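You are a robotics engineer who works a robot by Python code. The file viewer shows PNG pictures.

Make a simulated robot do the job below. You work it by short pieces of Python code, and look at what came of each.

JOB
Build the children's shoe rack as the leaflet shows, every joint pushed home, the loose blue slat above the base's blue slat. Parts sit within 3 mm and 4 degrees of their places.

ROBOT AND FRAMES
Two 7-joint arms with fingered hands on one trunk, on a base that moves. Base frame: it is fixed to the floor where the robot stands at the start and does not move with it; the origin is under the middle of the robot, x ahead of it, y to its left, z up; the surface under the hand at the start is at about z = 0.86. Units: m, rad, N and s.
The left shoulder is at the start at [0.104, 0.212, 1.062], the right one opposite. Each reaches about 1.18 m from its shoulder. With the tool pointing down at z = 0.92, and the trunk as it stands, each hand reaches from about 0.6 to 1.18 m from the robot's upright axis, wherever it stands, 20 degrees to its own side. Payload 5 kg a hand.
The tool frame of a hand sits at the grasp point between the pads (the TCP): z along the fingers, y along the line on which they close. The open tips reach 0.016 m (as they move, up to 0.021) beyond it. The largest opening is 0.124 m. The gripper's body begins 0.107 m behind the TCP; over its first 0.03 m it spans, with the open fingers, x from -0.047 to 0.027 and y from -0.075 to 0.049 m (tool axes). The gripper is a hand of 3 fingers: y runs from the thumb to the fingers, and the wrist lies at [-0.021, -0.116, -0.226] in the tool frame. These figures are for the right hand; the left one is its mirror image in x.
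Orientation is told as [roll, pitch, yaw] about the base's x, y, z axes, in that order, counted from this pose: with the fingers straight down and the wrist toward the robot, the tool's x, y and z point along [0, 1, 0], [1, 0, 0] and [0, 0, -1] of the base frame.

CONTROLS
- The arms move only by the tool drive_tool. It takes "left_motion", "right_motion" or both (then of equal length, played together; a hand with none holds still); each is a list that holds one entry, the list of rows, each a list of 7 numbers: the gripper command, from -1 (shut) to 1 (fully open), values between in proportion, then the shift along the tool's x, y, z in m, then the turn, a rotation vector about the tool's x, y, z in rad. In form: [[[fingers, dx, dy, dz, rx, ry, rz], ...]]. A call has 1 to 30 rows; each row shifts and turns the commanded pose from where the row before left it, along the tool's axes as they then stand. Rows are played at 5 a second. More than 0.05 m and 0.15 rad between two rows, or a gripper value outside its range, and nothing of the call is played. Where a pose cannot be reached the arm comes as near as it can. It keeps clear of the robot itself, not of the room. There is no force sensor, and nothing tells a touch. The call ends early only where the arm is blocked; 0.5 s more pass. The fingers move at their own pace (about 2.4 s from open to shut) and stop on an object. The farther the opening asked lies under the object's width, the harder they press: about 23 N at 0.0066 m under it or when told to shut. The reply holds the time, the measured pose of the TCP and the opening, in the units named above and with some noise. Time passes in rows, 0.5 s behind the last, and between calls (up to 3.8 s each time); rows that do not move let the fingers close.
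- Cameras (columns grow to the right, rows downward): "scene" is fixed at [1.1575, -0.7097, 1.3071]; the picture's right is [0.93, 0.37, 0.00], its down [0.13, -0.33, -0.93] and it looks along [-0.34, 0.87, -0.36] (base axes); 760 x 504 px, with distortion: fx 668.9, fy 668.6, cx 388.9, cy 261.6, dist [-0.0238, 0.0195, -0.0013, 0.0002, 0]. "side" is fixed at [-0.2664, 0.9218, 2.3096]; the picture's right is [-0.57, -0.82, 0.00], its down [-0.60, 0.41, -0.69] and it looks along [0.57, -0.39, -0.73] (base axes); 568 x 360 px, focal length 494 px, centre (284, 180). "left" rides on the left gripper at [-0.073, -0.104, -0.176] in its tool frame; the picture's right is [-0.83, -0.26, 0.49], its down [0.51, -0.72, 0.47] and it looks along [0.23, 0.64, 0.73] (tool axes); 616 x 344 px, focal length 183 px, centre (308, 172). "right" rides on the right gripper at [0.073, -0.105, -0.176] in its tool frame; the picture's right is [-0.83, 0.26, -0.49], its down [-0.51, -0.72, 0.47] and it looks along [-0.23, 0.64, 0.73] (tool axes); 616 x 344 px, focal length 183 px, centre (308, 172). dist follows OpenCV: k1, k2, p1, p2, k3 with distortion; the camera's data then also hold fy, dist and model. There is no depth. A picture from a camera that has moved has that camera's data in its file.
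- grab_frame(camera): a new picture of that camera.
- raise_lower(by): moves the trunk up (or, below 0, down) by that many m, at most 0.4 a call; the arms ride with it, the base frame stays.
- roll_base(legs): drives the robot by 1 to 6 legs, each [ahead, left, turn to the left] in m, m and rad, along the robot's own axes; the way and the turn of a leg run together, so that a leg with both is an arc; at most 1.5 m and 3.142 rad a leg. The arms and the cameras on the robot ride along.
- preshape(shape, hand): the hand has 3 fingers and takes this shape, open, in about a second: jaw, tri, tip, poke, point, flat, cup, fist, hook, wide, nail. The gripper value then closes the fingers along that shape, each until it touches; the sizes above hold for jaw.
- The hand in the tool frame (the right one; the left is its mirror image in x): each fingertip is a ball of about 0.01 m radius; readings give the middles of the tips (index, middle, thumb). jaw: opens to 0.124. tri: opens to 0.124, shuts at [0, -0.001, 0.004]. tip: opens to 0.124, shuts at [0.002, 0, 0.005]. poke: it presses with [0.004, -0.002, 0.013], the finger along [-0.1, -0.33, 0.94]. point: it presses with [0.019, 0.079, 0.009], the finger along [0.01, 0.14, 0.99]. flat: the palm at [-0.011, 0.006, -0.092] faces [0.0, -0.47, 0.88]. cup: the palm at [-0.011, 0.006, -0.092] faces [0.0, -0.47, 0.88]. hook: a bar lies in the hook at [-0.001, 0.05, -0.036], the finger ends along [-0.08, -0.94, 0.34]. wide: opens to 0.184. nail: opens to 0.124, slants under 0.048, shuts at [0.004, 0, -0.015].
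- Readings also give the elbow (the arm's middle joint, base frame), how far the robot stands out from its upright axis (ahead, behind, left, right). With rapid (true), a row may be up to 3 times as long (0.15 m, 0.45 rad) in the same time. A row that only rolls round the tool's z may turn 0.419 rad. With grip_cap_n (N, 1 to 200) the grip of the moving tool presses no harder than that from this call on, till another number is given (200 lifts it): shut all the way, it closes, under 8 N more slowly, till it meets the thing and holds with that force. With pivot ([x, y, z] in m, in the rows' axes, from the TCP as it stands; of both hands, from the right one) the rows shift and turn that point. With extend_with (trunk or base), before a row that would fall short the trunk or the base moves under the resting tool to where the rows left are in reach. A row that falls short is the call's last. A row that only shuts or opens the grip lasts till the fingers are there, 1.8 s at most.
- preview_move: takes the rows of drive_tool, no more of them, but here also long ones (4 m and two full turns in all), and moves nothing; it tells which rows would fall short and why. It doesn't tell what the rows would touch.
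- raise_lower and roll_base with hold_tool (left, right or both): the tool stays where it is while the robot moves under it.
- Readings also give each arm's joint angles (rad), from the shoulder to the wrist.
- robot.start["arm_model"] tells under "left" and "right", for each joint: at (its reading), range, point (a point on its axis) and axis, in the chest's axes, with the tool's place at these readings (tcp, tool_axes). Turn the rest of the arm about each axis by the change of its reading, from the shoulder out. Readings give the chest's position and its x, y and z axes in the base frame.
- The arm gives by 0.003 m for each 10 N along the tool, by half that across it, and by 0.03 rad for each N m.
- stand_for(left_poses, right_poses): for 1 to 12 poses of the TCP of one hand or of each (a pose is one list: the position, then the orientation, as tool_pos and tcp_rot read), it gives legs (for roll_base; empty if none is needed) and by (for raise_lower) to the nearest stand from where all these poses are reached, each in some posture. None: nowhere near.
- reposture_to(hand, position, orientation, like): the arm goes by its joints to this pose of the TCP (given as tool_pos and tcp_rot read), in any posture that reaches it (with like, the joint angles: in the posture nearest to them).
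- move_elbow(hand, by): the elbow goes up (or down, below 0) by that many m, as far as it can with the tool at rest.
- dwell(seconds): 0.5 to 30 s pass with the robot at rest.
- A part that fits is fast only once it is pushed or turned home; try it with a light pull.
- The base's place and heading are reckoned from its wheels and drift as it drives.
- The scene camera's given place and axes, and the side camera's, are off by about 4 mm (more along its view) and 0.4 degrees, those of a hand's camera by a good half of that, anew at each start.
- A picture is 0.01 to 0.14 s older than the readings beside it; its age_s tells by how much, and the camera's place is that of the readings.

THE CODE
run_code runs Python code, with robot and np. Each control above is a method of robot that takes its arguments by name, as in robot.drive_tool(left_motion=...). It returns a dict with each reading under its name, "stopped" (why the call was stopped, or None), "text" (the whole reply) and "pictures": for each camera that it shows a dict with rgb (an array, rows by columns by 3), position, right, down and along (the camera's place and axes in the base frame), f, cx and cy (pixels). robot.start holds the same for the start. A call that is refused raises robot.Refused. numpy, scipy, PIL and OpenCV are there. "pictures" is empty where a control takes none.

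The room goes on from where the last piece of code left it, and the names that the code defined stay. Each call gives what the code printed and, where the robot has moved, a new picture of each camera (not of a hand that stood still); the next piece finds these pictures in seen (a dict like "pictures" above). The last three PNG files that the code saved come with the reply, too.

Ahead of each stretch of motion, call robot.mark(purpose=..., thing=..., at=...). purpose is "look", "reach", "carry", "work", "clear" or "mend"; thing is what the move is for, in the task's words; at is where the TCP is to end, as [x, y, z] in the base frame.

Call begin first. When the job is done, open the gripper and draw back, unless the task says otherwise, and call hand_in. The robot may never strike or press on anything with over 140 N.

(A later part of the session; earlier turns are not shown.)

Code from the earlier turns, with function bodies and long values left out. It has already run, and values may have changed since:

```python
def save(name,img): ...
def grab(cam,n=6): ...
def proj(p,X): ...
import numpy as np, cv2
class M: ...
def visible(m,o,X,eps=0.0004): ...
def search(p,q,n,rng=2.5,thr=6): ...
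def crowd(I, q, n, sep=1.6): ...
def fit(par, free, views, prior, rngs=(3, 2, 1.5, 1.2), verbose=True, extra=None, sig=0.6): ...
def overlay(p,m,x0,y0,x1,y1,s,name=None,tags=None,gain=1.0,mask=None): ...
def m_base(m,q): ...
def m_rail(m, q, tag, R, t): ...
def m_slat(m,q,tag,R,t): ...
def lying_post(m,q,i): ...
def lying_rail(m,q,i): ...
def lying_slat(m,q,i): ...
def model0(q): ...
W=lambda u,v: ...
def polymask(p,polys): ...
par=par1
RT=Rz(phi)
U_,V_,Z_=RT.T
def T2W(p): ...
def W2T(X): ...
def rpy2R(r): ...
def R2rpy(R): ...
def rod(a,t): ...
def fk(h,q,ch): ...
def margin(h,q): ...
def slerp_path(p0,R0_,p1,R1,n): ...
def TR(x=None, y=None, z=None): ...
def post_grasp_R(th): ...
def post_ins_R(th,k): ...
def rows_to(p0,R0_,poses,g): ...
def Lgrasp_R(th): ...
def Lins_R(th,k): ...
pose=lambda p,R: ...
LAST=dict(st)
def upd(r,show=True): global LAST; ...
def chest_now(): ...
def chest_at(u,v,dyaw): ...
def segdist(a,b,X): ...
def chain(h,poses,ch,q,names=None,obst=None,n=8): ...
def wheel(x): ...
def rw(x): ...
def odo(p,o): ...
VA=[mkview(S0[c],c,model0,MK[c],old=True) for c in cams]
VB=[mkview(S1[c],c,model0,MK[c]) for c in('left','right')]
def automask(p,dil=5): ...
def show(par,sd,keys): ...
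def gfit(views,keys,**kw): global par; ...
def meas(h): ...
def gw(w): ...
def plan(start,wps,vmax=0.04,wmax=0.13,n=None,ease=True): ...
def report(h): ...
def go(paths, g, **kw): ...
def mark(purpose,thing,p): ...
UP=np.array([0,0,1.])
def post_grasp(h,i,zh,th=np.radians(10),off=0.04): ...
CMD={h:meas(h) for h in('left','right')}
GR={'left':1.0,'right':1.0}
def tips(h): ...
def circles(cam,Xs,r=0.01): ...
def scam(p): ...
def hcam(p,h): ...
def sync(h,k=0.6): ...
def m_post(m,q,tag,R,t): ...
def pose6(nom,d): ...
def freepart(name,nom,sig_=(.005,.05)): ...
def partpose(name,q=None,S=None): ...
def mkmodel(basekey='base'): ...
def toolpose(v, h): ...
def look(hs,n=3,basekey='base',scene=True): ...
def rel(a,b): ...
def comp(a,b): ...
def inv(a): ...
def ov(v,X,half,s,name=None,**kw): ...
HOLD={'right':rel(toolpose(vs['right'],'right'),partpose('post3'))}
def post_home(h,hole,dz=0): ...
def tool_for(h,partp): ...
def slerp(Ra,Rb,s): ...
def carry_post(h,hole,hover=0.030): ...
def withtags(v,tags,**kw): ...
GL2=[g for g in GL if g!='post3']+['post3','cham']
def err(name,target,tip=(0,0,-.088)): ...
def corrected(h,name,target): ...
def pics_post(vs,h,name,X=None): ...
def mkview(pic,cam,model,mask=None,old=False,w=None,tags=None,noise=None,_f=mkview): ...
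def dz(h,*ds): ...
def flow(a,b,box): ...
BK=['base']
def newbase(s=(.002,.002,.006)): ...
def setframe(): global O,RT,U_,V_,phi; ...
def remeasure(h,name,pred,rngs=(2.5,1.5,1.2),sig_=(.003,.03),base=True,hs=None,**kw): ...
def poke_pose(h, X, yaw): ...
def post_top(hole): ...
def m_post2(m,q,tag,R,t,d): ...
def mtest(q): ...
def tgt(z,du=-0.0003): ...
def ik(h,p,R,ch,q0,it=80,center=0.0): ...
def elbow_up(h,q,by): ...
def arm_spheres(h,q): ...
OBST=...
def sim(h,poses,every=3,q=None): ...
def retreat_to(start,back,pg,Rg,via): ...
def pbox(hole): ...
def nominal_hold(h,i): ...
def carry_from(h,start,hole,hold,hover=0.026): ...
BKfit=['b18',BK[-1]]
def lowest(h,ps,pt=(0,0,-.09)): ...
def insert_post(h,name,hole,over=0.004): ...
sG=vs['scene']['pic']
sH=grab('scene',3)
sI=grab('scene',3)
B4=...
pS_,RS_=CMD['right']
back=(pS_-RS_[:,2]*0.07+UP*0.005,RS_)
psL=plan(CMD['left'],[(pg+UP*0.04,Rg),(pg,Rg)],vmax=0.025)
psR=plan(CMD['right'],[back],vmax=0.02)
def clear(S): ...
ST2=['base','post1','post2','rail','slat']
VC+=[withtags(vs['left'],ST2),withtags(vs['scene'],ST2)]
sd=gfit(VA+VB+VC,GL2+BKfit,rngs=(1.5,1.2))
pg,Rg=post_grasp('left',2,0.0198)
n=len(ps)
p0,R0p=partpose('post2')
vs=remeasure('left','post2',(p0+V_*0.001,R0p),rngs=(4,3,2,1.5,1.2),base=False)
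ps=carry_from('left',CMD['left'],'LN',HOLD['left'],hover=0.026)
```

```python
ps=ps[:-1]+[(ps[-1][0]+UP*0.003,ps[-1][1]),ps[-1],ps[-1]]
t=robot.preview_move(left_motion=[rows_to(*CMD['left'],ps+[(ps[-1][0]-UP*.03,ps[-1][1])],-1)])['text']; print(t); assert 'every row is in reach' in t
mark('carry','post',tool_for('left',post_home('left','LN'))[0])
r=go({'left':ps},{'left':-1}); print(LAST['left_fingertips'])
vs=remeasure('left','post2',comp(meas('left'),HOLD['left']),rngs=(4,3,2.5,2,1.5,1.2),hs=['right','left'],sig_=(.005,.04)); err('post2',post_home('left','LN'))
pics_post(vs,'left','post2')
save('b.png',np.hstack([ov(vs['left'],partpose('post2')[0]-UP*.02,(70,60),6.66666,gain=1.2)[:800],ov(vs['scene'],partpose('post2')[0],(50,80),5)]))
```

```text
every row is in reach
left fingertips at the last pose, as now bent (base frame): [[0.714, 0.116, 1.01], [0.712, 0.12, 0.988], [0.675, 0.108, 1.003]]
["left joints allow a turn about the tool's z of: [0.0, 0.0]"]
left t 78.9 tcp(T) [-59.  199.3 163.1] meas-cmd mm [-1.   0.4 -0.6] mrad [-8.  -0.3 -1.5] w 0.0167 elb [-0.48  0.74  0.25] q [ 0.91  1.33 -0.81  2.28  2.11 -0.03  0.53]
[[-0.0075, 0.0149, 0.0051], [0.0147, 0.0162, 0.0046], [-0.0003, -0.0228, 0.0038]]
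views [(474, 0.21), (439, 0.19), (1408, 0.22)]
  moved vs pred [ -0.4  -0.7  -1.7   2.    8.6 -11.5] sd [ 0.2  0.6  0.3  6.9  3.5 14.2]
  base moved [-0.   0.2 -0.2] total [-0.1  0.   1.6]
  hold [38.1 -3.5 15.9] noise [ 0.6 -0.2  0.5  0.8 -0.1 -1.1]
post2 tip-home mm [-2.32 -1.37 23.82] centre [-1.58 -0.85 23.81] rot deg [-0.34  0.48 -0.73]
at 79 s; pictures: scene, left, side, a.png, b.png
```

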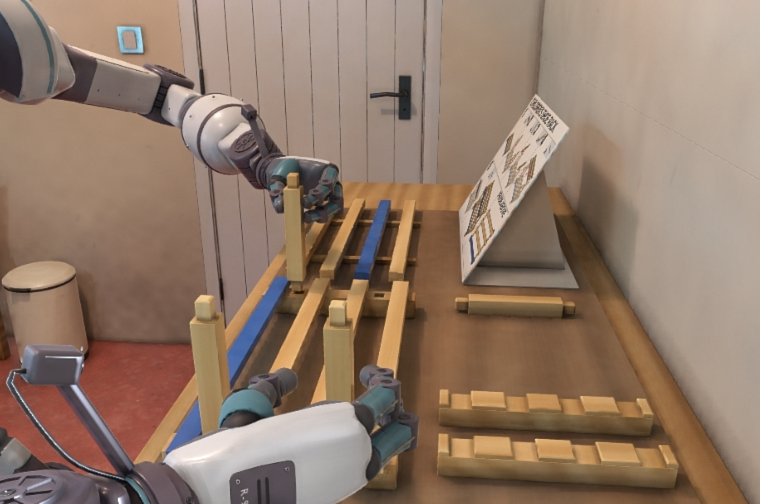

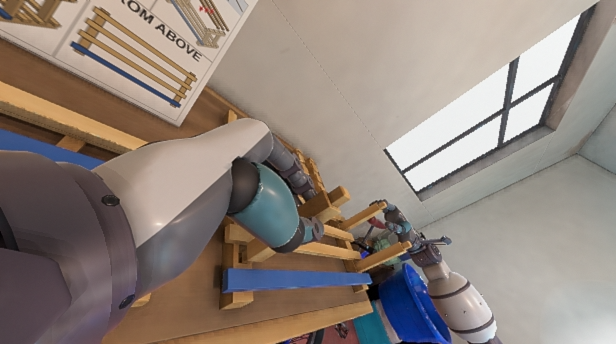

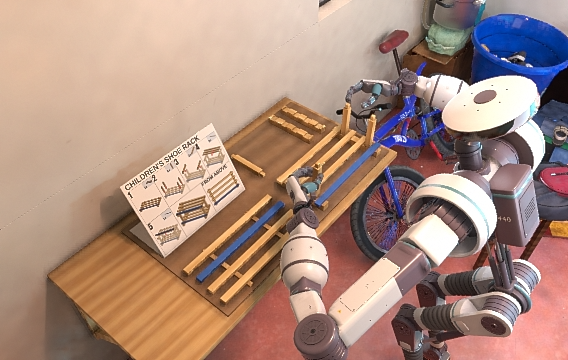

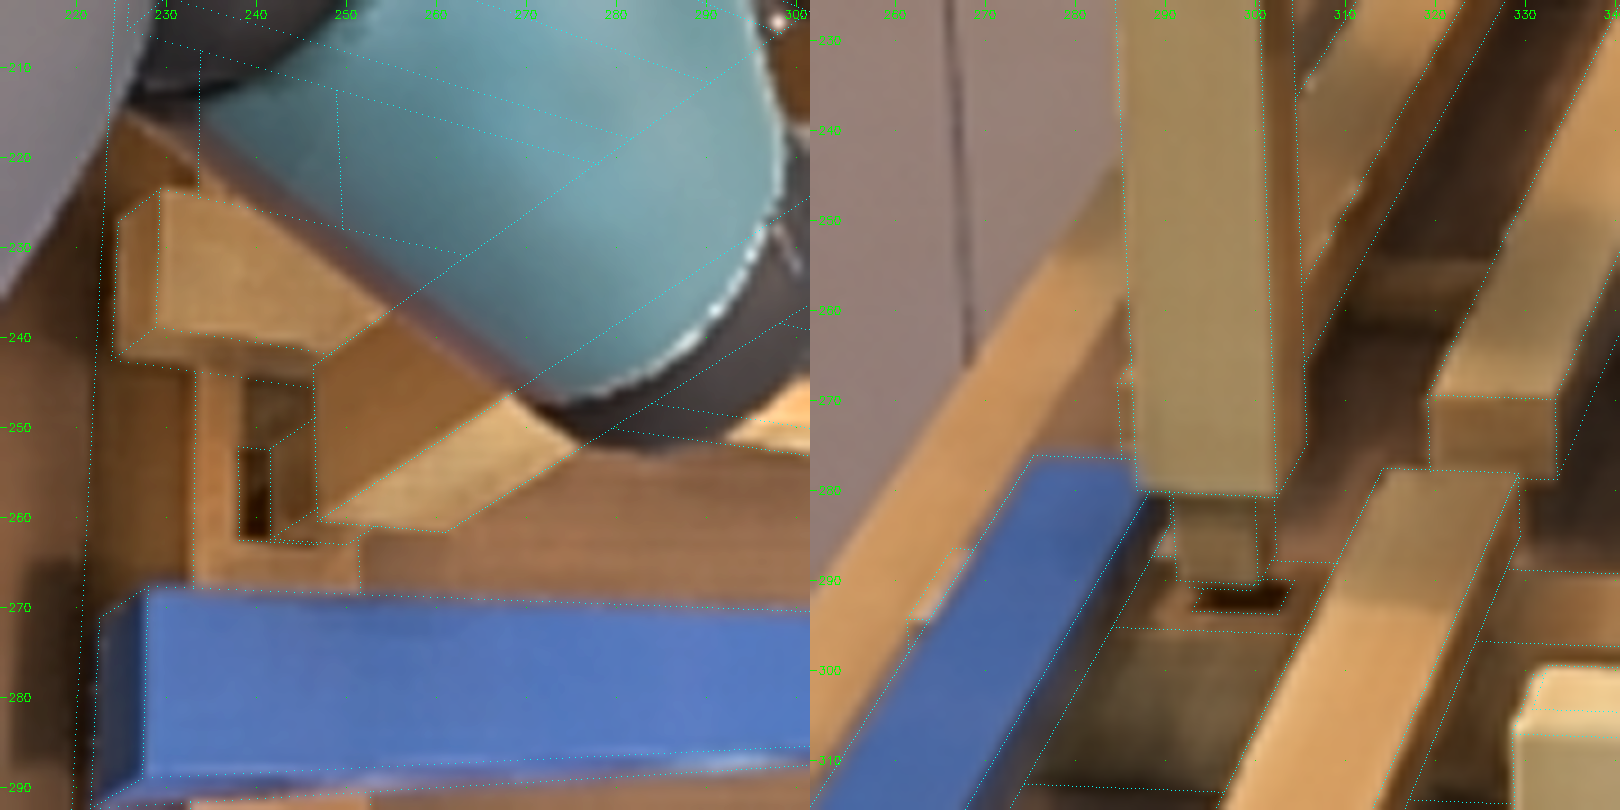

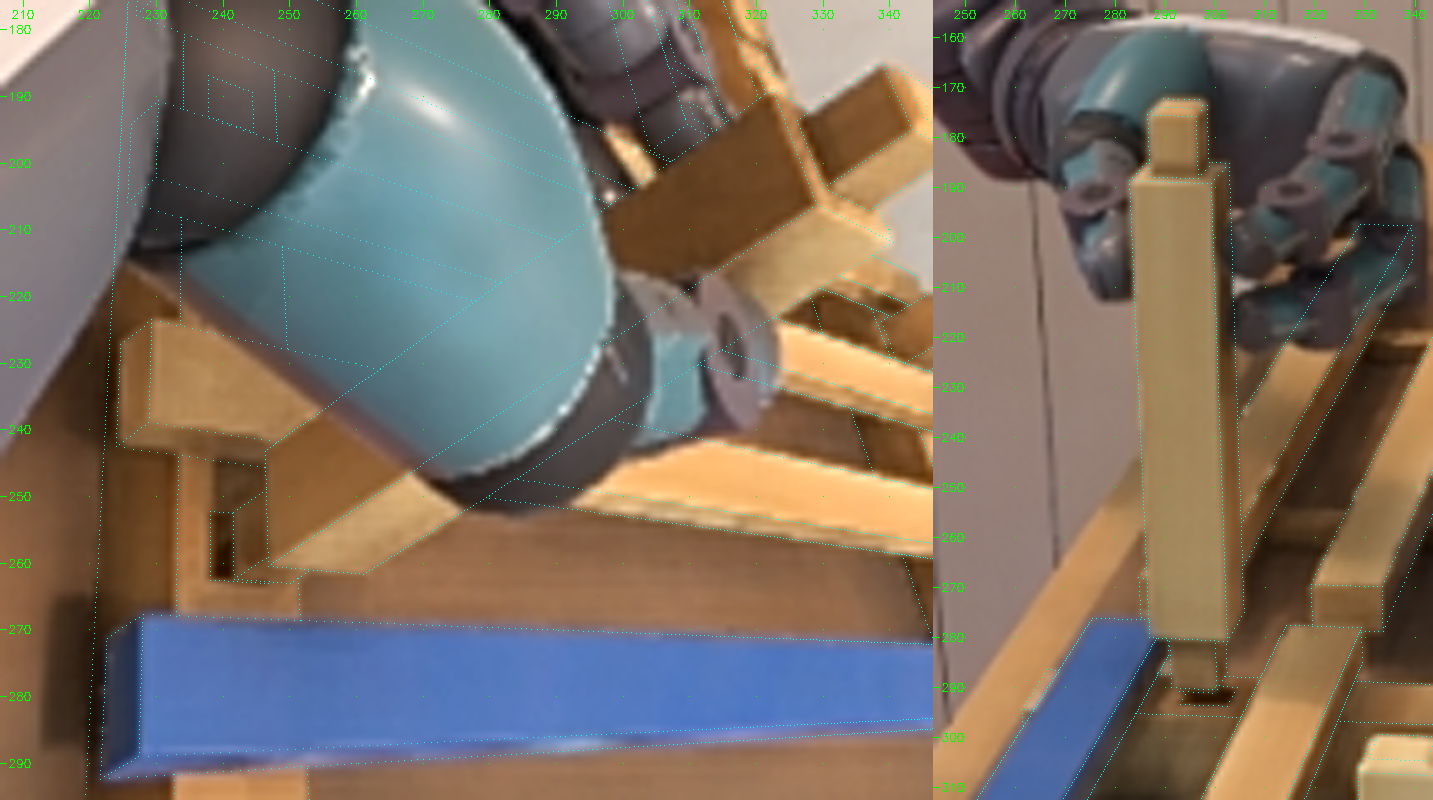

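```python
def align_post(h,name,hole,z=0.0215):
    tg=post_home(h,hole,z); c=corrected(h,name,tg)
    go({h:[c,c]},{h:-1})
    vs=remeasure(h,name,tg,hs=['right','left']); err(name,post_home(h,hole)); return vs
def tiperr(h,name,hole):
    t,R=partpose(name); T=post_home(h,hole); tip=np.array([0,0,-.088]); return (t+R@tip-T[0]-T[1]@tip)@RT*1000
def insert_post(h,name,hole,over=0.003):
    mark('work','post',tool_for(h,post_home(h,hole))[0])
    f=lambda z:corrected(h,name,post_home(h,hole,z)); z0=tiperr(h,name,hole)[2]/1000
    ps=plan(CMD[h],[f(min(.023,z0-0.002)),f(-over)],vmax=0.005,ease=False)
    return go({h:ps+[ps[-1]]},{h:-1})
vs=align_post('left','post2','LN')
if np.abs(tiperr('left','post2','LN')[:2]).max()<1.1:
    r=insert_post('left','post2','LN'); print(LAST['left_fingertips'])
    vs=remeasure('left','post2',post_home('left','LN'),rngs=(3,2,1.5,1.2),hs=['right','left']); err('post2',post_home('left','LN'))
pics_post(vs,'left','post2')
```

```text
["left joints allow a turn about the tool's z of: [0.0, 0.0]"]
left t 79.7 tcp(T) [-58.  199.  161.7] meas-cmd mm [-1.1 -0.4  0.2] mrad [-3.8 -1.9  4.5] w 0.0167 elb [-0.47  0.75  0.26] q [ 1.    1.35 -0.91  2.29  2.1   0.02  0.54]
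views [(477, 0.22), (444, 0.19), (1415, 0.22)]
  moved vs pred [ 0.4 -0.5  0.5  2.9  5.5 -6.9] sd [ 0.2  0.6  0.3  6.5  3.5 13.9]
  base moved [-0. -0. -0.] total [-0.1 -0.   1.6]
  hold [38.7 -2.8 14.7] noise [ 1.4  0.5  0.9  0.9  0.2 -1.8]
post2 tip-home mm [-0.1  -0.23 22.02] centre [ 0.38 -0.49 22.02] rot deg [ 0.17  0.32 -0.39]
["left joints allow a turn about the tool's z of: [0.0, 0.0]"]
left t 81.1 tcp(T) [-58.6 201.  139.4] meas-cmd mm [-1.   0.9  2.9] mrad [-5.7 -3.5 -1.3] w 0.0167 elb [-0.48  0.74  0.23] q [ 0.79  1.29 -0.73  2.26  2.05 -0.02  0.52]
[[-0.0074, 0.0166, 0.005], [0.016, 0.0162, 0.0048], [-0.0007, -0.0233, 0.0027]]
views [(458, 0.22), (452, 0.2), (1376, 0.22)]
  moved vs pred [ 0.2  0.4 -0.  -2.7  4.5  1.3] sd [ 0.3  0.8  0.4  8.7  4.  14. ]
  base moved [0.  0.  0.1] total [-0.1  0.   1.7]
  hold [37.8 -2.5 16.6] noise [ 0.6  0.2  0.2 -0.2 -0.7 -1.4]
post2 tip-home mm [-0.19  0.15 -0.02] centre [ 0.21  0.39 -0.02] rot deg [-0.16  0.26  0.07]
at 81 s; pictures: scene, left, side, a.png
```

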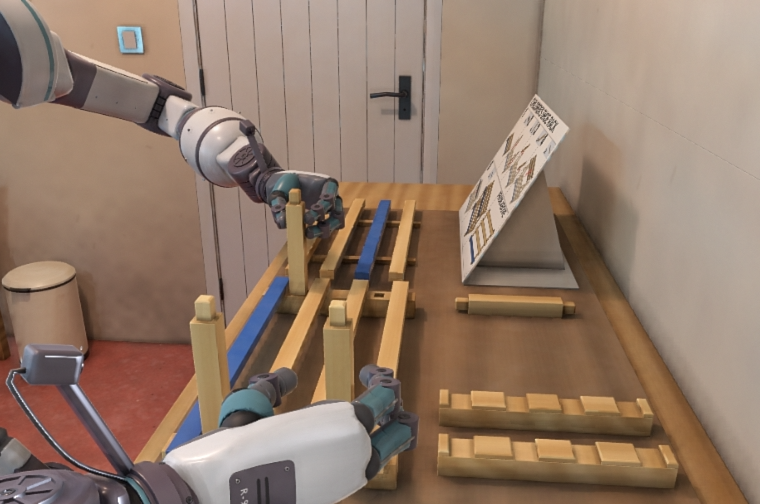

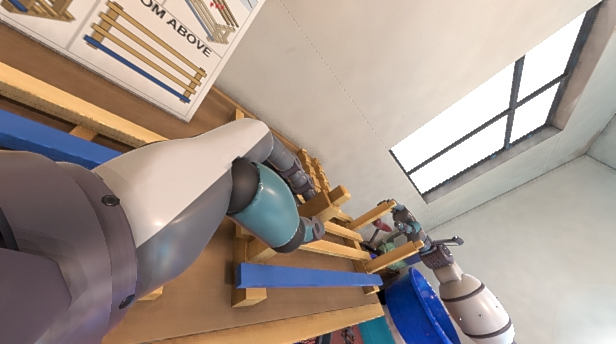

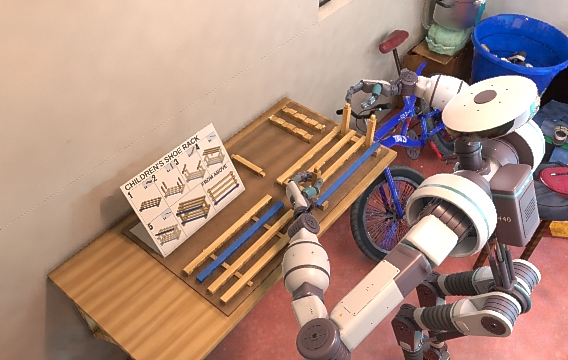

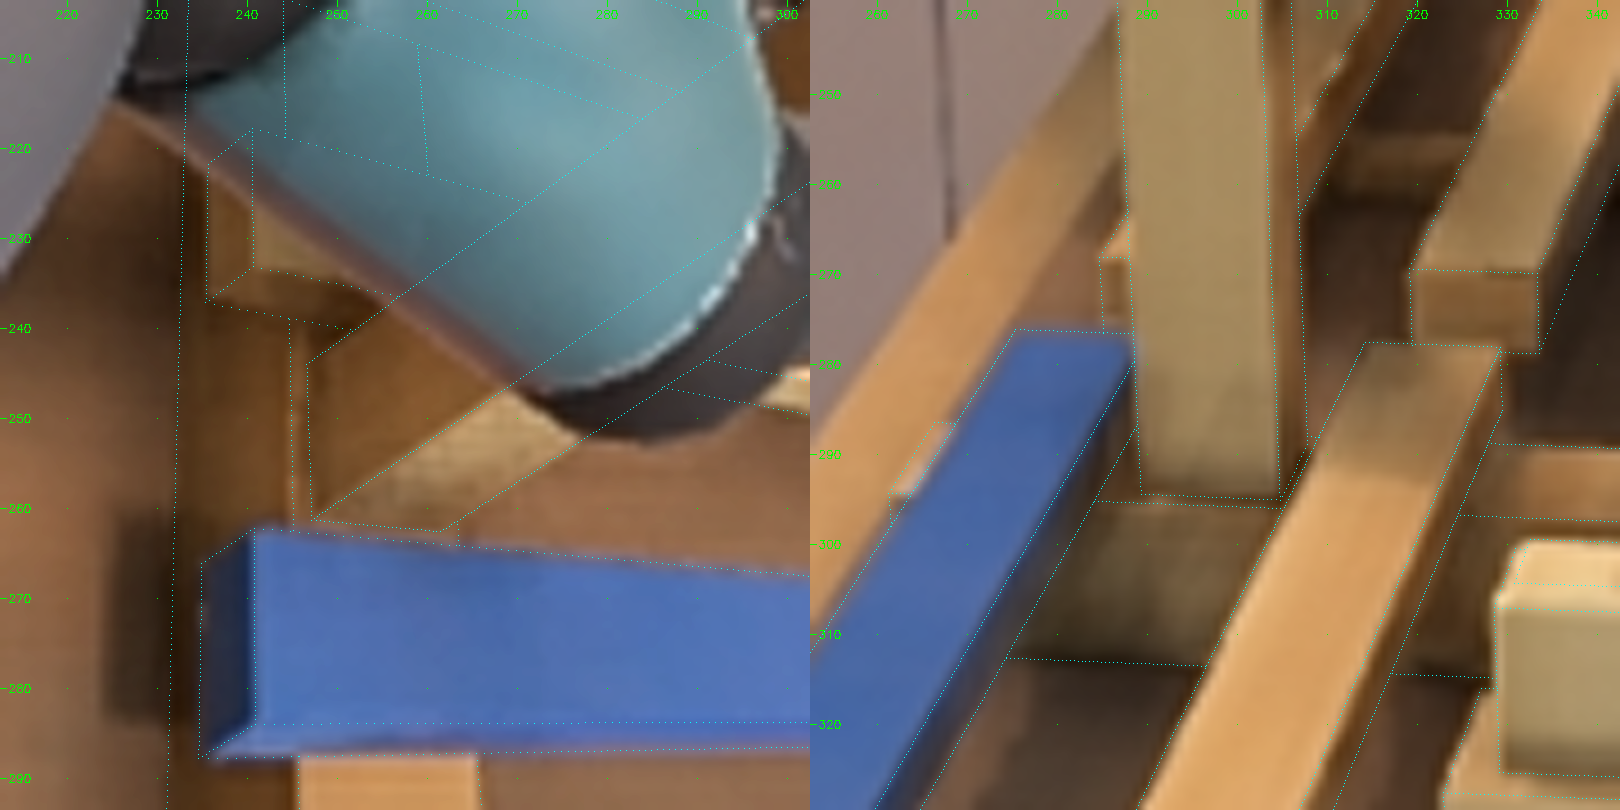

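```python
VC+=[withtags(vs['left'],['base','post1','rail','slat'])]; BKfit.append(BK[-1])
OBST['LN']=pbox('LN')
def finger_spheres(h,pose,w):
    p,R=pose; sx=1 if h=='right' else -1; S=[]
    for c,r_ in[((.009,w/2+.01,.005),.011),((-.016,w/2+.01,.005),.011),((0,-w/2-.011,.004),.011),((.009,w/2+.025,-.02),.014),((-.016,w/2+.025,-.02),.014),((0,-w/2-.02,-.02),.014),((.009,w/2+.035,-.045),.014),((-.016,w/2+.035,-.045),.014),((0,-.05,-.07),.022)]:
        S.append((p+R@(np.array(c)*[sx,1,1]),r_,'finger'))
    return S
def fclear(h,ps,w,skip=('table',)):
    global OBST
    keep=OBST; OBST={k:v for k,v in keep.items() if k not in skip}
    out=[clear(finger_spheres(h,a,w)) for a in ps]; OBST=keep
    print('finger clearance',[round(float(o[0]),3) for o in out],min(out)[1])
pS_,RS_=CMD['left']; back=(pS_-RS_[:,2]*0.05+UP*0.008,RS_)
pg,Rg=post_grasp('left',1,0.0198)
psL=plan(CMD['left'],[back,(T2W([.08,.255,.19]),slerp(RS_,Rg,0.5)),(pg+UP*0.085-U_*0.008,Rg),(pg+UP*0.03,Rg)])
psL+=plan(psL[-1],[(pg,Rg)],vmax=0.012,ease=False)
sim('left',psL,3); fclear('left',psL,0.048)
```

```text
2 tcp [-0.045  0.252  0.167] e0.000 q [ 0.51  1.23 -0.27  2.19  2.15 -0.31  0.37] m0.32 dq0.12 elb [-0.52  0.73  0.2 ] clr 0.103 fore/slats
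5 tcp [0.007 0.254 0.182] e0.000 q [ 0.85  1.08 -0.37  2.    2.05 -0.7   0.18] m0.52 dq0.12 elb [-0.44  0.7   0.16] clr 0.114 fore/slats
8 tcp [0.058 0.255 0.189] e0.000 q [ 1.13  0.94 -0.47  1.8   1.97 -1.02 -0.08] m0.71 dq0.10 elb [-0.35  0.66  0.15] clr 0.120 fore/slats
11 tcp [0.107 0.251 0.187] e0.000 q [ 1.35  0.82 -0.58  1.63  1.87 -1.26 -0.36] m0.75 dq0.10 elb [-0.28  0.62  0.17] clr 0.116 elbow/table
14 tcp [0.152 0.235 0.17 ] e0.000 q [ 1.5   0.71 -0.69  1.5   1.73 -1.4  -0.65] m0.61 dq0.10 elb [-0.22  0.58  0.19] clr 0.105 elbow/slats
17 tcp [0.202 0.213 0.131] e0.000 q [ 1.59  0.6  -0.81  1.39  1.56 -1.44 -0.96] m0.57 dq0.11 elb [-0.18  0.53  0.21] clr 0.096 hand/leaflet
20 tcp [0.226 0.209 0.05 ] e0.000 q [ 1.54  0.56 -0.85  1.3   1.51 -1.37 -1.1 ] m0.64 dq0.02 elb [-0.18  0.51  0.18] clr 0.046 hand/leaflet
23 tcp [0.226 0.209 0.02 ] e0.000 q [ 1.51  0.55 -0.85  1.28  1.5  -1.34 -1.13] m0.67 dq0.01 elb [-0.19  0.51  0.17] clr 0.032 hand/leaflet
left 24 rows; worst clearance 0.032 hand/leaflet row 23 max err 0.0001
finger clearance [0.011, 0.033, 0.037, 0.041, 0.045, 0.052, 0.064, 0.078, 0.094, 0.111, 0.128, 0.131, 0.127, 0.122, 0.114, 0.098, 0.082, 0.067, 0.049, 0.042, 0.038, 0.035, 0.033, 0.031] finger/LN
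at 81 s; pictures: none, as the robot has not moved
```

```python
mark('clear','post',back[0])
r=go({'left':dz('left',0)},{'left':gw(.048)})
mark('reach','post',pg)
n=len(psL)
r=go({'left':psL+[psL[-1]]},{'left':[gw(.048)]*n+[-1]}); print(LAST['left_fingertips'])
assert 0.012<LAST['left_gripper_width']<0.025
p0,R0p=partpose('post1')
vs=remeasure('left','post1',(p0+V_*0.001,R0p),rngs=(4,3,2,1.5,1.2),base=False); print(HOLD['left'][1])
save('b.png',np.hstack([ov(vs['left'],partpose('post1')[0]-U_*.02,65,5.5,gain=1.1),ov(vs['scene'],partpose('post1')[0],(75,65),5.5)]))
ps=carry_from('left',CMD['left'],'LF',HOLD['left'],hover=0.026); sim('left',ps+[(ps[-1][0]-UP*.03,ps[-1][1])],3); print(lowest('left',ps)); fclear('left',ps,.02)
```

```text
["left joints allow a turn about the tool's z of: [0.0, 0.0]"]
left t 82.7 tcp(T) [-58.2 199.8 136.2] meas-cmd mm [-0.6 -0.3 -0.3] mrad [-3.7 -2.5  0.7] w 0.0488 elb [-0.48  0.74  0.23] q [ 0.79  1.29 -0.73  2.26  2.05 -0.02  0.52]
["left joints allow a turn about the tool's z of: [2.094, -2.793]"]
left t 89.8 tcp(T) [226.1 207.9  20. ] meas-cmd mm [ 0.4 -1.1  0.2] mrad [-5.  -1.5  4.4] w 0.019 elb [-0.19  0.51  0.17] q [ 1.52  0.57 -0.88  1.28  1.52 -1.31 -1.12]
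[[-0.0089, 0.0163, 0.0052], [0.0158, 0.0174, 0.0049], [0.0, -0.0239, 0.0043]]
views [(506, 0.19), (1418, 0.22)]
  moved vs pred [ 0.2  1.2 -0.1  6.3  0.2 -5.7] sd [ 0.2  0.3  0.2 15.   2.8  3.2]
  hold [36.2 -2.7 15.7] noise [-1.1  0.9 -0.3  0.2 -1.2  0.6]
[[ 0.1764  0.012  -0.9842]
 [ 0.012  -0.9999 -0.01  ]
 [-0.9842 -0.0101 -0.1766]]
2 tcp [0.223 0.209 0.096] e0.000 q [ 1.6   0.58 -0.86  1.31  1.56 -1.39 -1.03] m0.61 dq0.06 elb [-0.18  0.52  0.2 ] clr 0.068 hand/leaflet
5 tcp [0.198 0.207 0.156] e0.000 q [ 1.58  0.61 -0.76  1.35  1.7  -1.39 -0.74] m0.62 dq0.10 elb [-0.19  0.54  0.2 ] clr 0.087 hand/leaflet
8 tcp [0.174 0.206 0.185] e0.000 q [ 1.5   0.67 -0.68  1.43  1.8  -1.3  -0.44] m0.71 dq0.10 elb [-0.21  0.56  0.18] clr 0.094 elbow/slats
11 tcp [0.148 0.204 0.199] e0.000 q [ 1.38  0.74 -0.6   1.55  1.87 -1.14 -0.14] m0.87 dq0.10 elb [-0.25  0.59  0.16] clr 0.093 elbow/table
14 tcp [0.122 0.203 0.199] e0.000 q [ 1.22  0.82 -0.55  1.7   1.89 -0.92  0.16] m0.81 dq0.10 elb [-0.31  0.62  0.13] clr 0.101 fore/slats
17 tcp [0.096 0.201 0.198] e0.000 q [ 1.07  0.91 -0.53  1.87  1.85 -0.65  0.52] m0.64 dq0.13 elb [-0.36  0.65  0.13] clr 0.082 fore/slats
20 tcp [0.065 0.199 0.178] e0.000 q [ 0.95  1.02 -0.58  2.01  1.69 -0.38  0.89] m0.50 dq0.05 elb [-0.41  0.68  0.14] clr 0.075 fore/slats
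22 tcp [0.064 0.199 0.134] e0.000 q [ 0.88  0.98 -0.56  1.98  1.76 -0.37  0.75] m0.54 dq0.10 elb [-0.42  0.67  0.11] clr 0.041 fore/slats
left 23 rows; worst clearance 0.038 hand/leaflet row 0 max err 0.0001
[0.024, 0.052, 0.083, 0.101, 0.11, 0.114, 0.116, 0.116, 0.114, 0.111, 0.107, 0.102, 0.095, 0.088, 0.082, 0.077, 0.074, 0.071, 0.069, 0.067, 0.049, 0.036]
finger clearance [0.034, 0.042, 0.055, 0.068, 0.079, 0.09, 0.1, 0.11, 0.12, 0.13, 0.13, 0.129, 0.129, 0.129, 0.129, 0.127, 0.117, 0.106, 0.094, 0.079, 0.069, 0.068] finger/leaflet
at 90 s; pictures: scene, left, side, b.png
```

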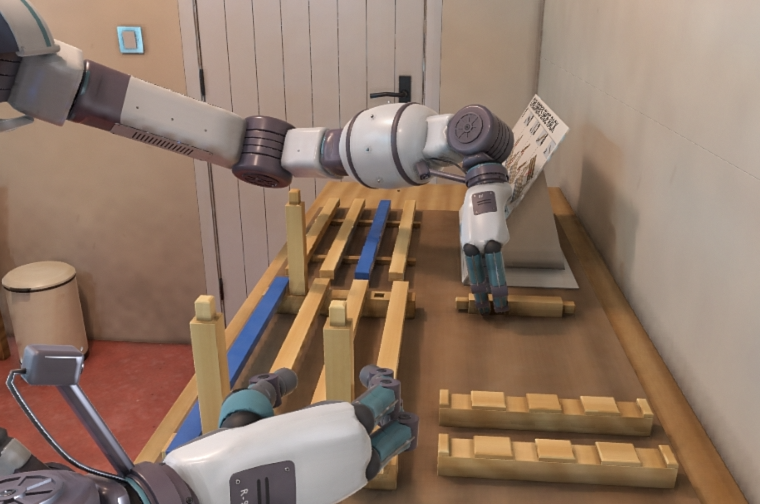

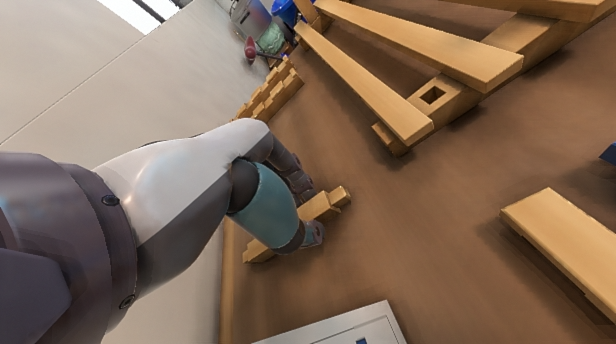

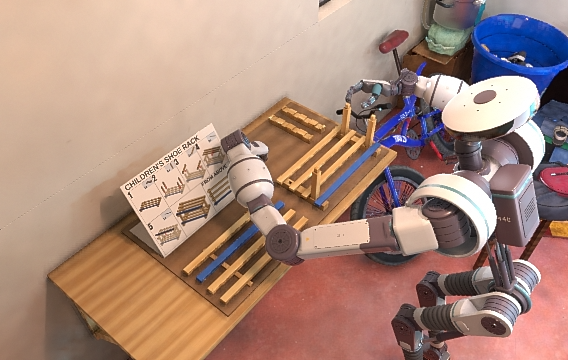

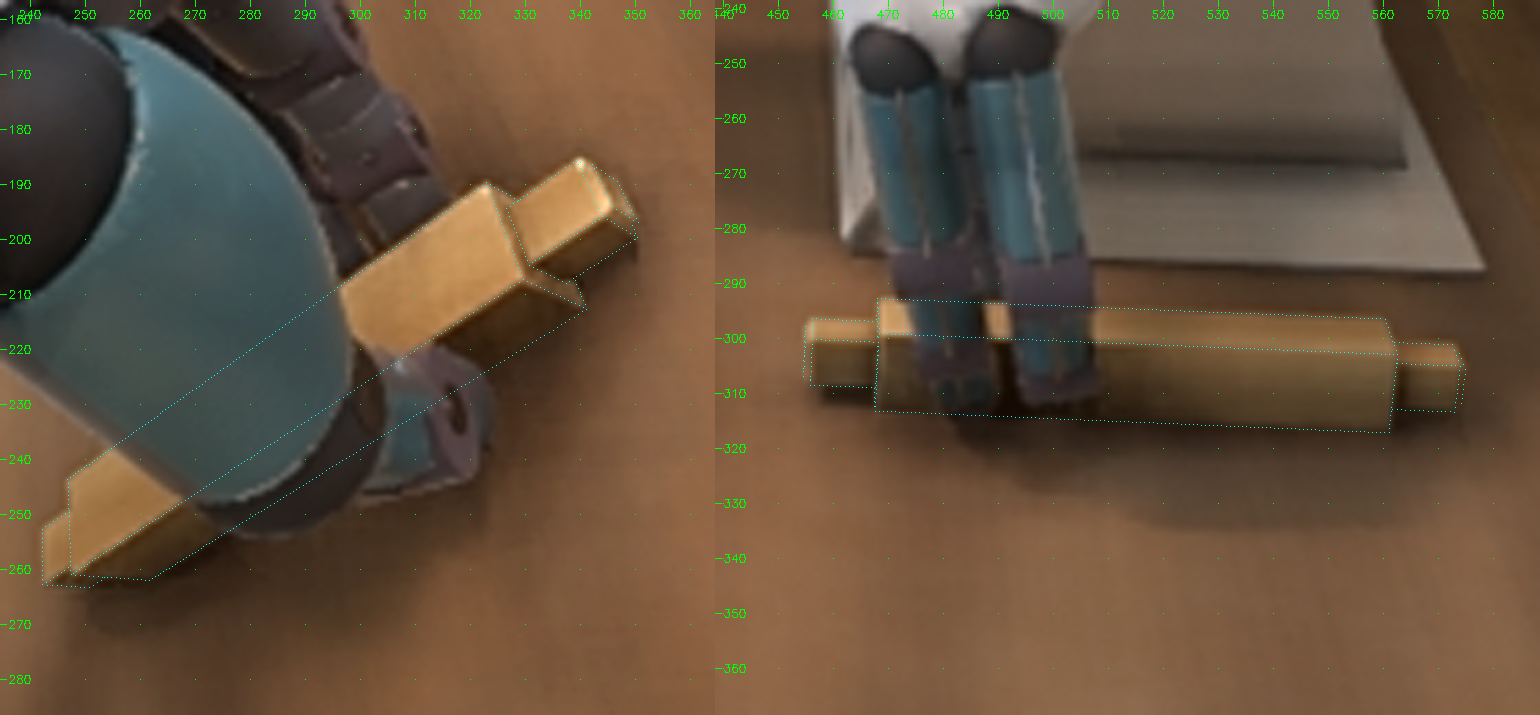

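```python
hold=(HOLD['left'][0]+[.0018,-.0008,0],HOLD['left'][1])
ps=carry_from('left',CMD['left'],'LF',hold,hover=0.026)
ps=ps[:-1]+[(ps[-1][0]+UP*0.003,ps[-1][1]),ps[-1],ps[-1]]
mark('carry','post',tool_for('left',post_home('left','LF'))[0])
r=go({'left':ps},{'left':-1}); print(LAST['left_fingertips']); print(clear(arm_spheres('left',np.array(LAST['left_joint angles']))))
vs=remeasure('left','post1',comp(meas('left'),hold),rngs=(4,3,2.5,2,1.5,1.2),hs=['right','left'],sig_=(.005,.04)); err('post1',post_home('left','LF'))
pics_post(vs,'left','post1')
```

```text
["left joints allow a turn about the tool's z of: [3.491, -2.967]"]
left t 94.9 tcp(T) [ 64.  197.6 166.7] meas-cmd mm [-1.  -1.1  0.9] mrad [-2.7  3.  -0.2] w 0.0168 elb [-0.41  0.68  0.14] q [ 0.94  1.01 -0.59  2.    1.72 -0.36  0.85]
[[-0.0085, 0.0156, 0.0053], [0.0155, 0.0161, 0.0054], [0.0003, -0.022, 0.0045]]
(np.float64(0.06623505100927678), 'fore/slats')
views [(473, 0.23), (515, 0.24), (1276, 0.23)]
  moved vs pred [  1.7   0.8   0.3 -19.8  19.5  -6.5] sd [ 0.3  0.5  0.3  6.1  3.5 17. ]
  base moved [ 0.  -0.1  1. ] total [-0.1 -0.1  2.7]
  hold [39.4 -2.1 13.3] noise [ 1.7 -0.6  1.  -1.2  1.2 -0.7]
post1 tip-home mm [-1.18 -2.31 27.3 ] centre [ 0.8  -0.34 27.26] rot deg [-1.29  1.29 -0.44]
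at 95 s; pictures: scene, left, side, a.png
```

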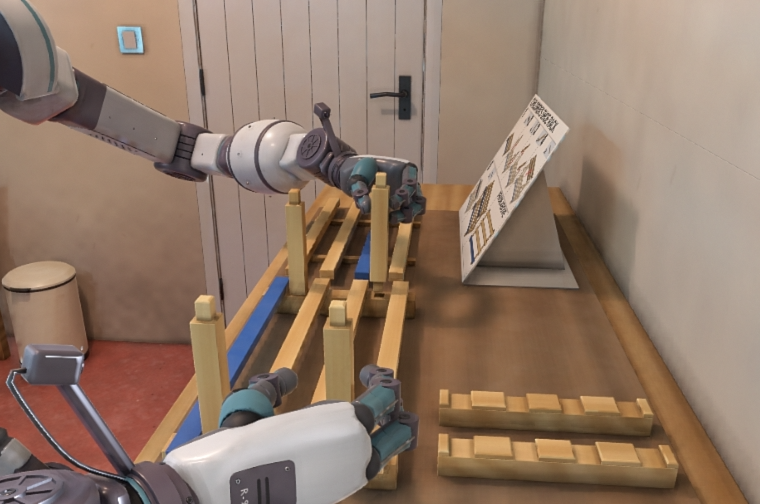

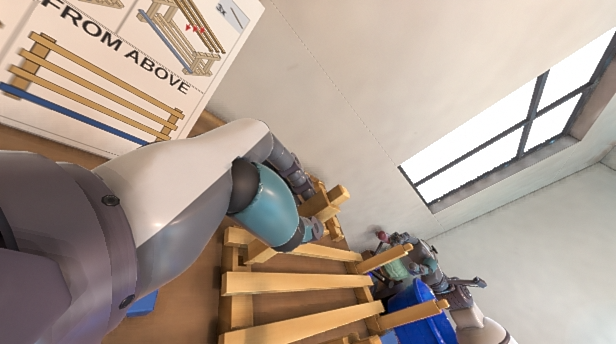

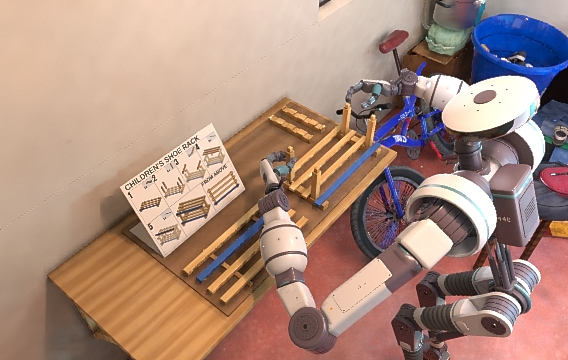

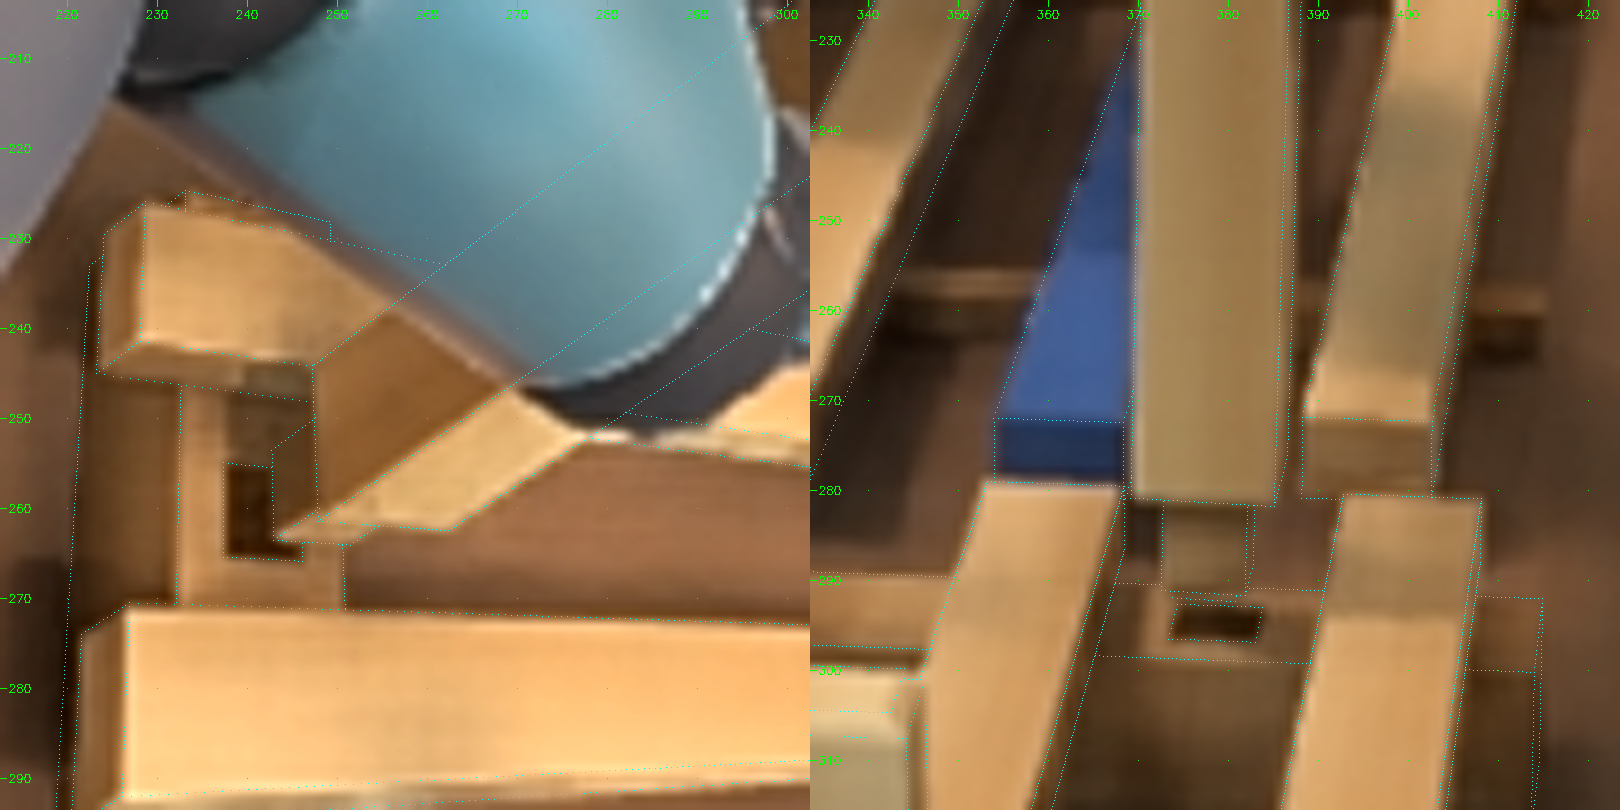

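```python
vs=align_post('left','post1','LF')
if np.abs(tiperr('left','post1','LF')[:2]).max()<1.1:
    r=insert_post('left','post1','LF'); print(LAST['left_fingertips'])
    vs=remeasure('left','post1',post_home('left','LF'),rngs=(3,2,1.5,1.2),hs=['right','left']); err('post1',post_home('left','LF'))
pics_post(vs,'left','post1')
```

```text
["left joints allow a turn about the tool's z of: [0.0, -2.967]"]
left t 95.5 tcp(T) [ 62.9 198.2 161.6] meas-cmd mm [-0.5 -0.   1.3] mrad [-4.8 -1.2  1. ] w 0.0168 elb [-0.41  0.68  0.13] q [ 0.93  1.02 -0.6   2.01  1.68 -0.34  0.85]
views [(464, 0.21), (520, 0.2), (1269, 0.24)]
  moved vs pred [ 0.1 -0.5  0.5 -0.4 -5.9 -4.5] sd [ 0.2  0.5  0.3  5.8  3.8 15.4]
  base moved [-0.  -0.1 -0.3] total [-0.1 -0.2  2.4]
  hold [38.2 -3.3 16.2] noise [ 0.5 -0.7  0.4  1.2 -0.6 -1. ]
post1 tip-home mm [ 0.62 -0.44 22.01] centre [ 0.1  -0.4  22.01] rot deg [-0.03 -0.34 -0.24]
["left joints allow a turn about the tool's z of: [0.0, -2.967]"]
left t 97.1 tcp(T) [ 63.6 199.9 138.3] meas-cmd mm [0.2 1.1 3.1] mrad [-8.3 -4.2  7.8] w 0.0168 elb [-0.42  0.68  0.12] q [ 0.9   1.   -0.59  1.99  1.7  -0.33  0.8 ]
[[-0.0085, 0.0156, 0.0053], [0.0155, 0.0161, 0.0054], [0.0003, -0.022, 0.0045]]
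views [(456, 0.24), (547, 0.24), (1236, 0.24)]
  moved vs pred [ 0.2 -0.2 -0.1 -5.7 -2.3 -1.3] sd [ 0.3  0.6  0.4  6.6  4.6 17.2]
  base moved [ 0.1 -0.1 -0. ] total [ 0.  -0.2  2.3]
  hold [36.2 -4.1 16. ] noise [ 0.2 -0.1  1.5  0.2  0.5 -0.5]
post1 tip-home mm [ 0.32 -0.65 -0.1 ] centre [ 0.12 -0.15 -0.1 ] rot deg [-0.32 -0.13 -0.07]
at 97 s; pictures: scene, left, side, a.png
```

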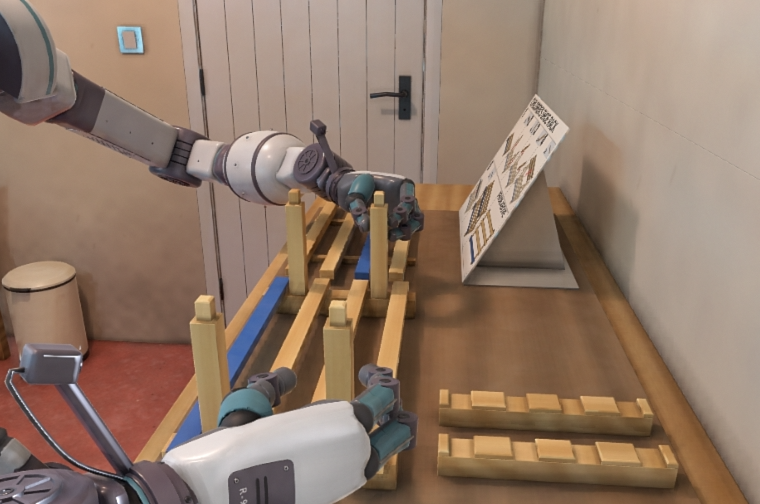

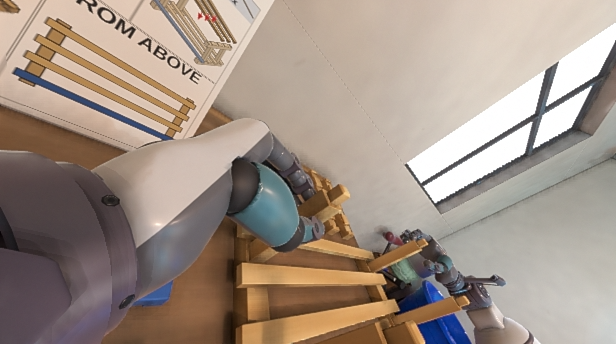

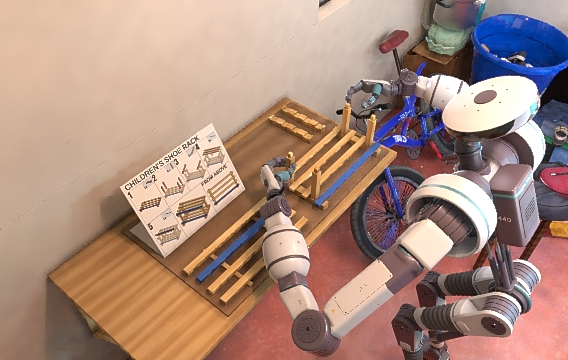

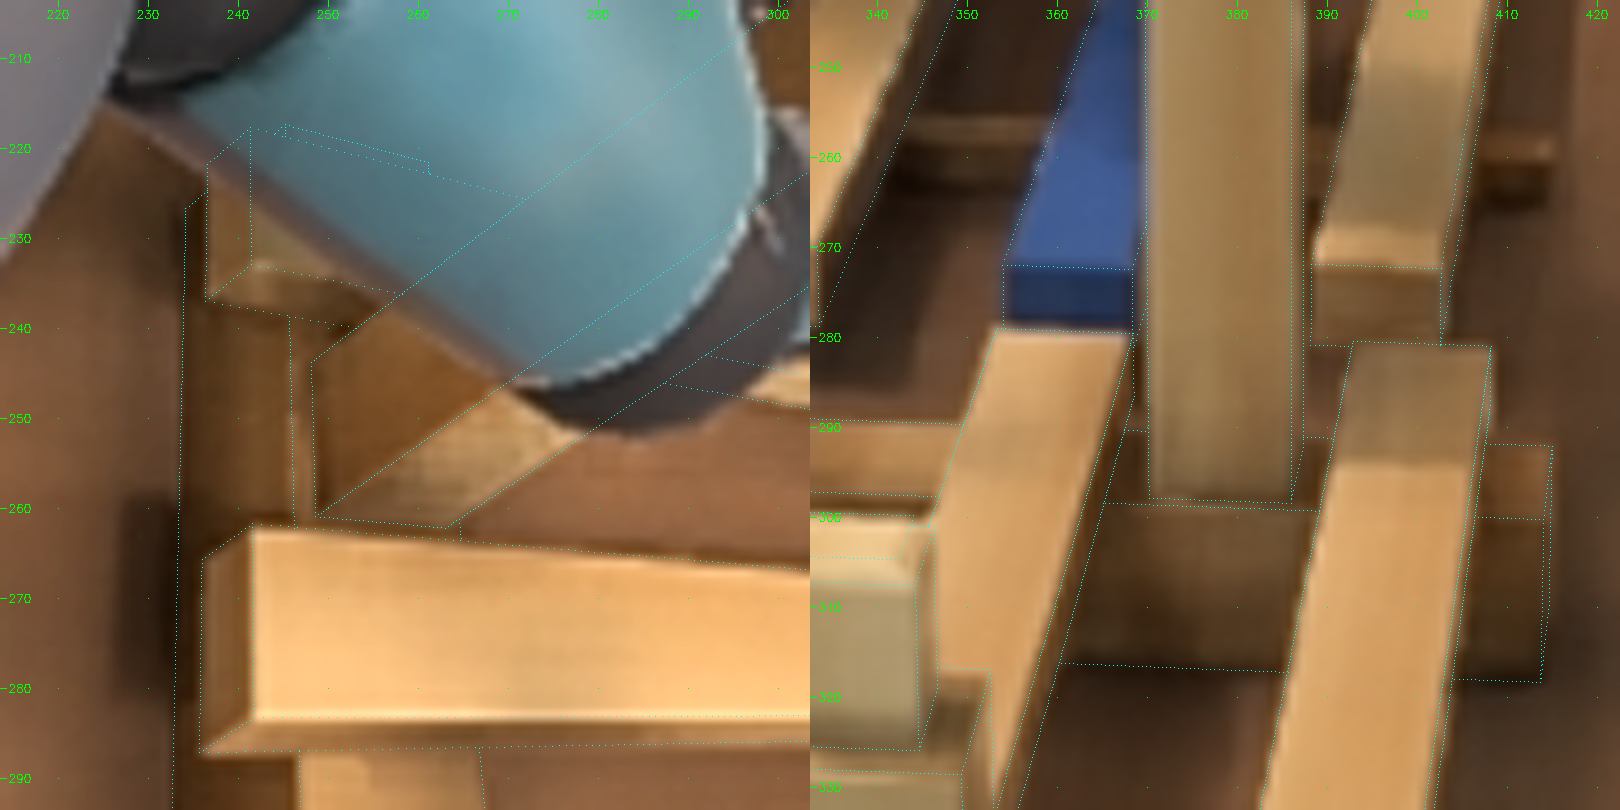

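```python
def leafview(c,res=0.0004):
    a=T2W([.188,.7275,.004]); ex=-V_; ey=RT@np.array([.501,0,.865])
    xs=np.arange(0,.42,res); ys=np.arange(.3,0,-res); Xg,Yg=np.meshgrid(xs,ys)
    uv=proj(c,a+Xg[...,None]*ex+Yg[...,None]*ey).astype(np.float32)
    return cv2.remap(c['rgb'],uv[...,0],uv[...,1],cv2.INTER_CUBIC)
save('a.png',leafview(vs['left']['cam'](par)))
save('b.png',leafview(VC[-1]['cam'](par)))
save('c.png',leafview(VB[1]['cam'](par)))
```

```text
at 97 s; pictures: a.png, b.png, c.png
```

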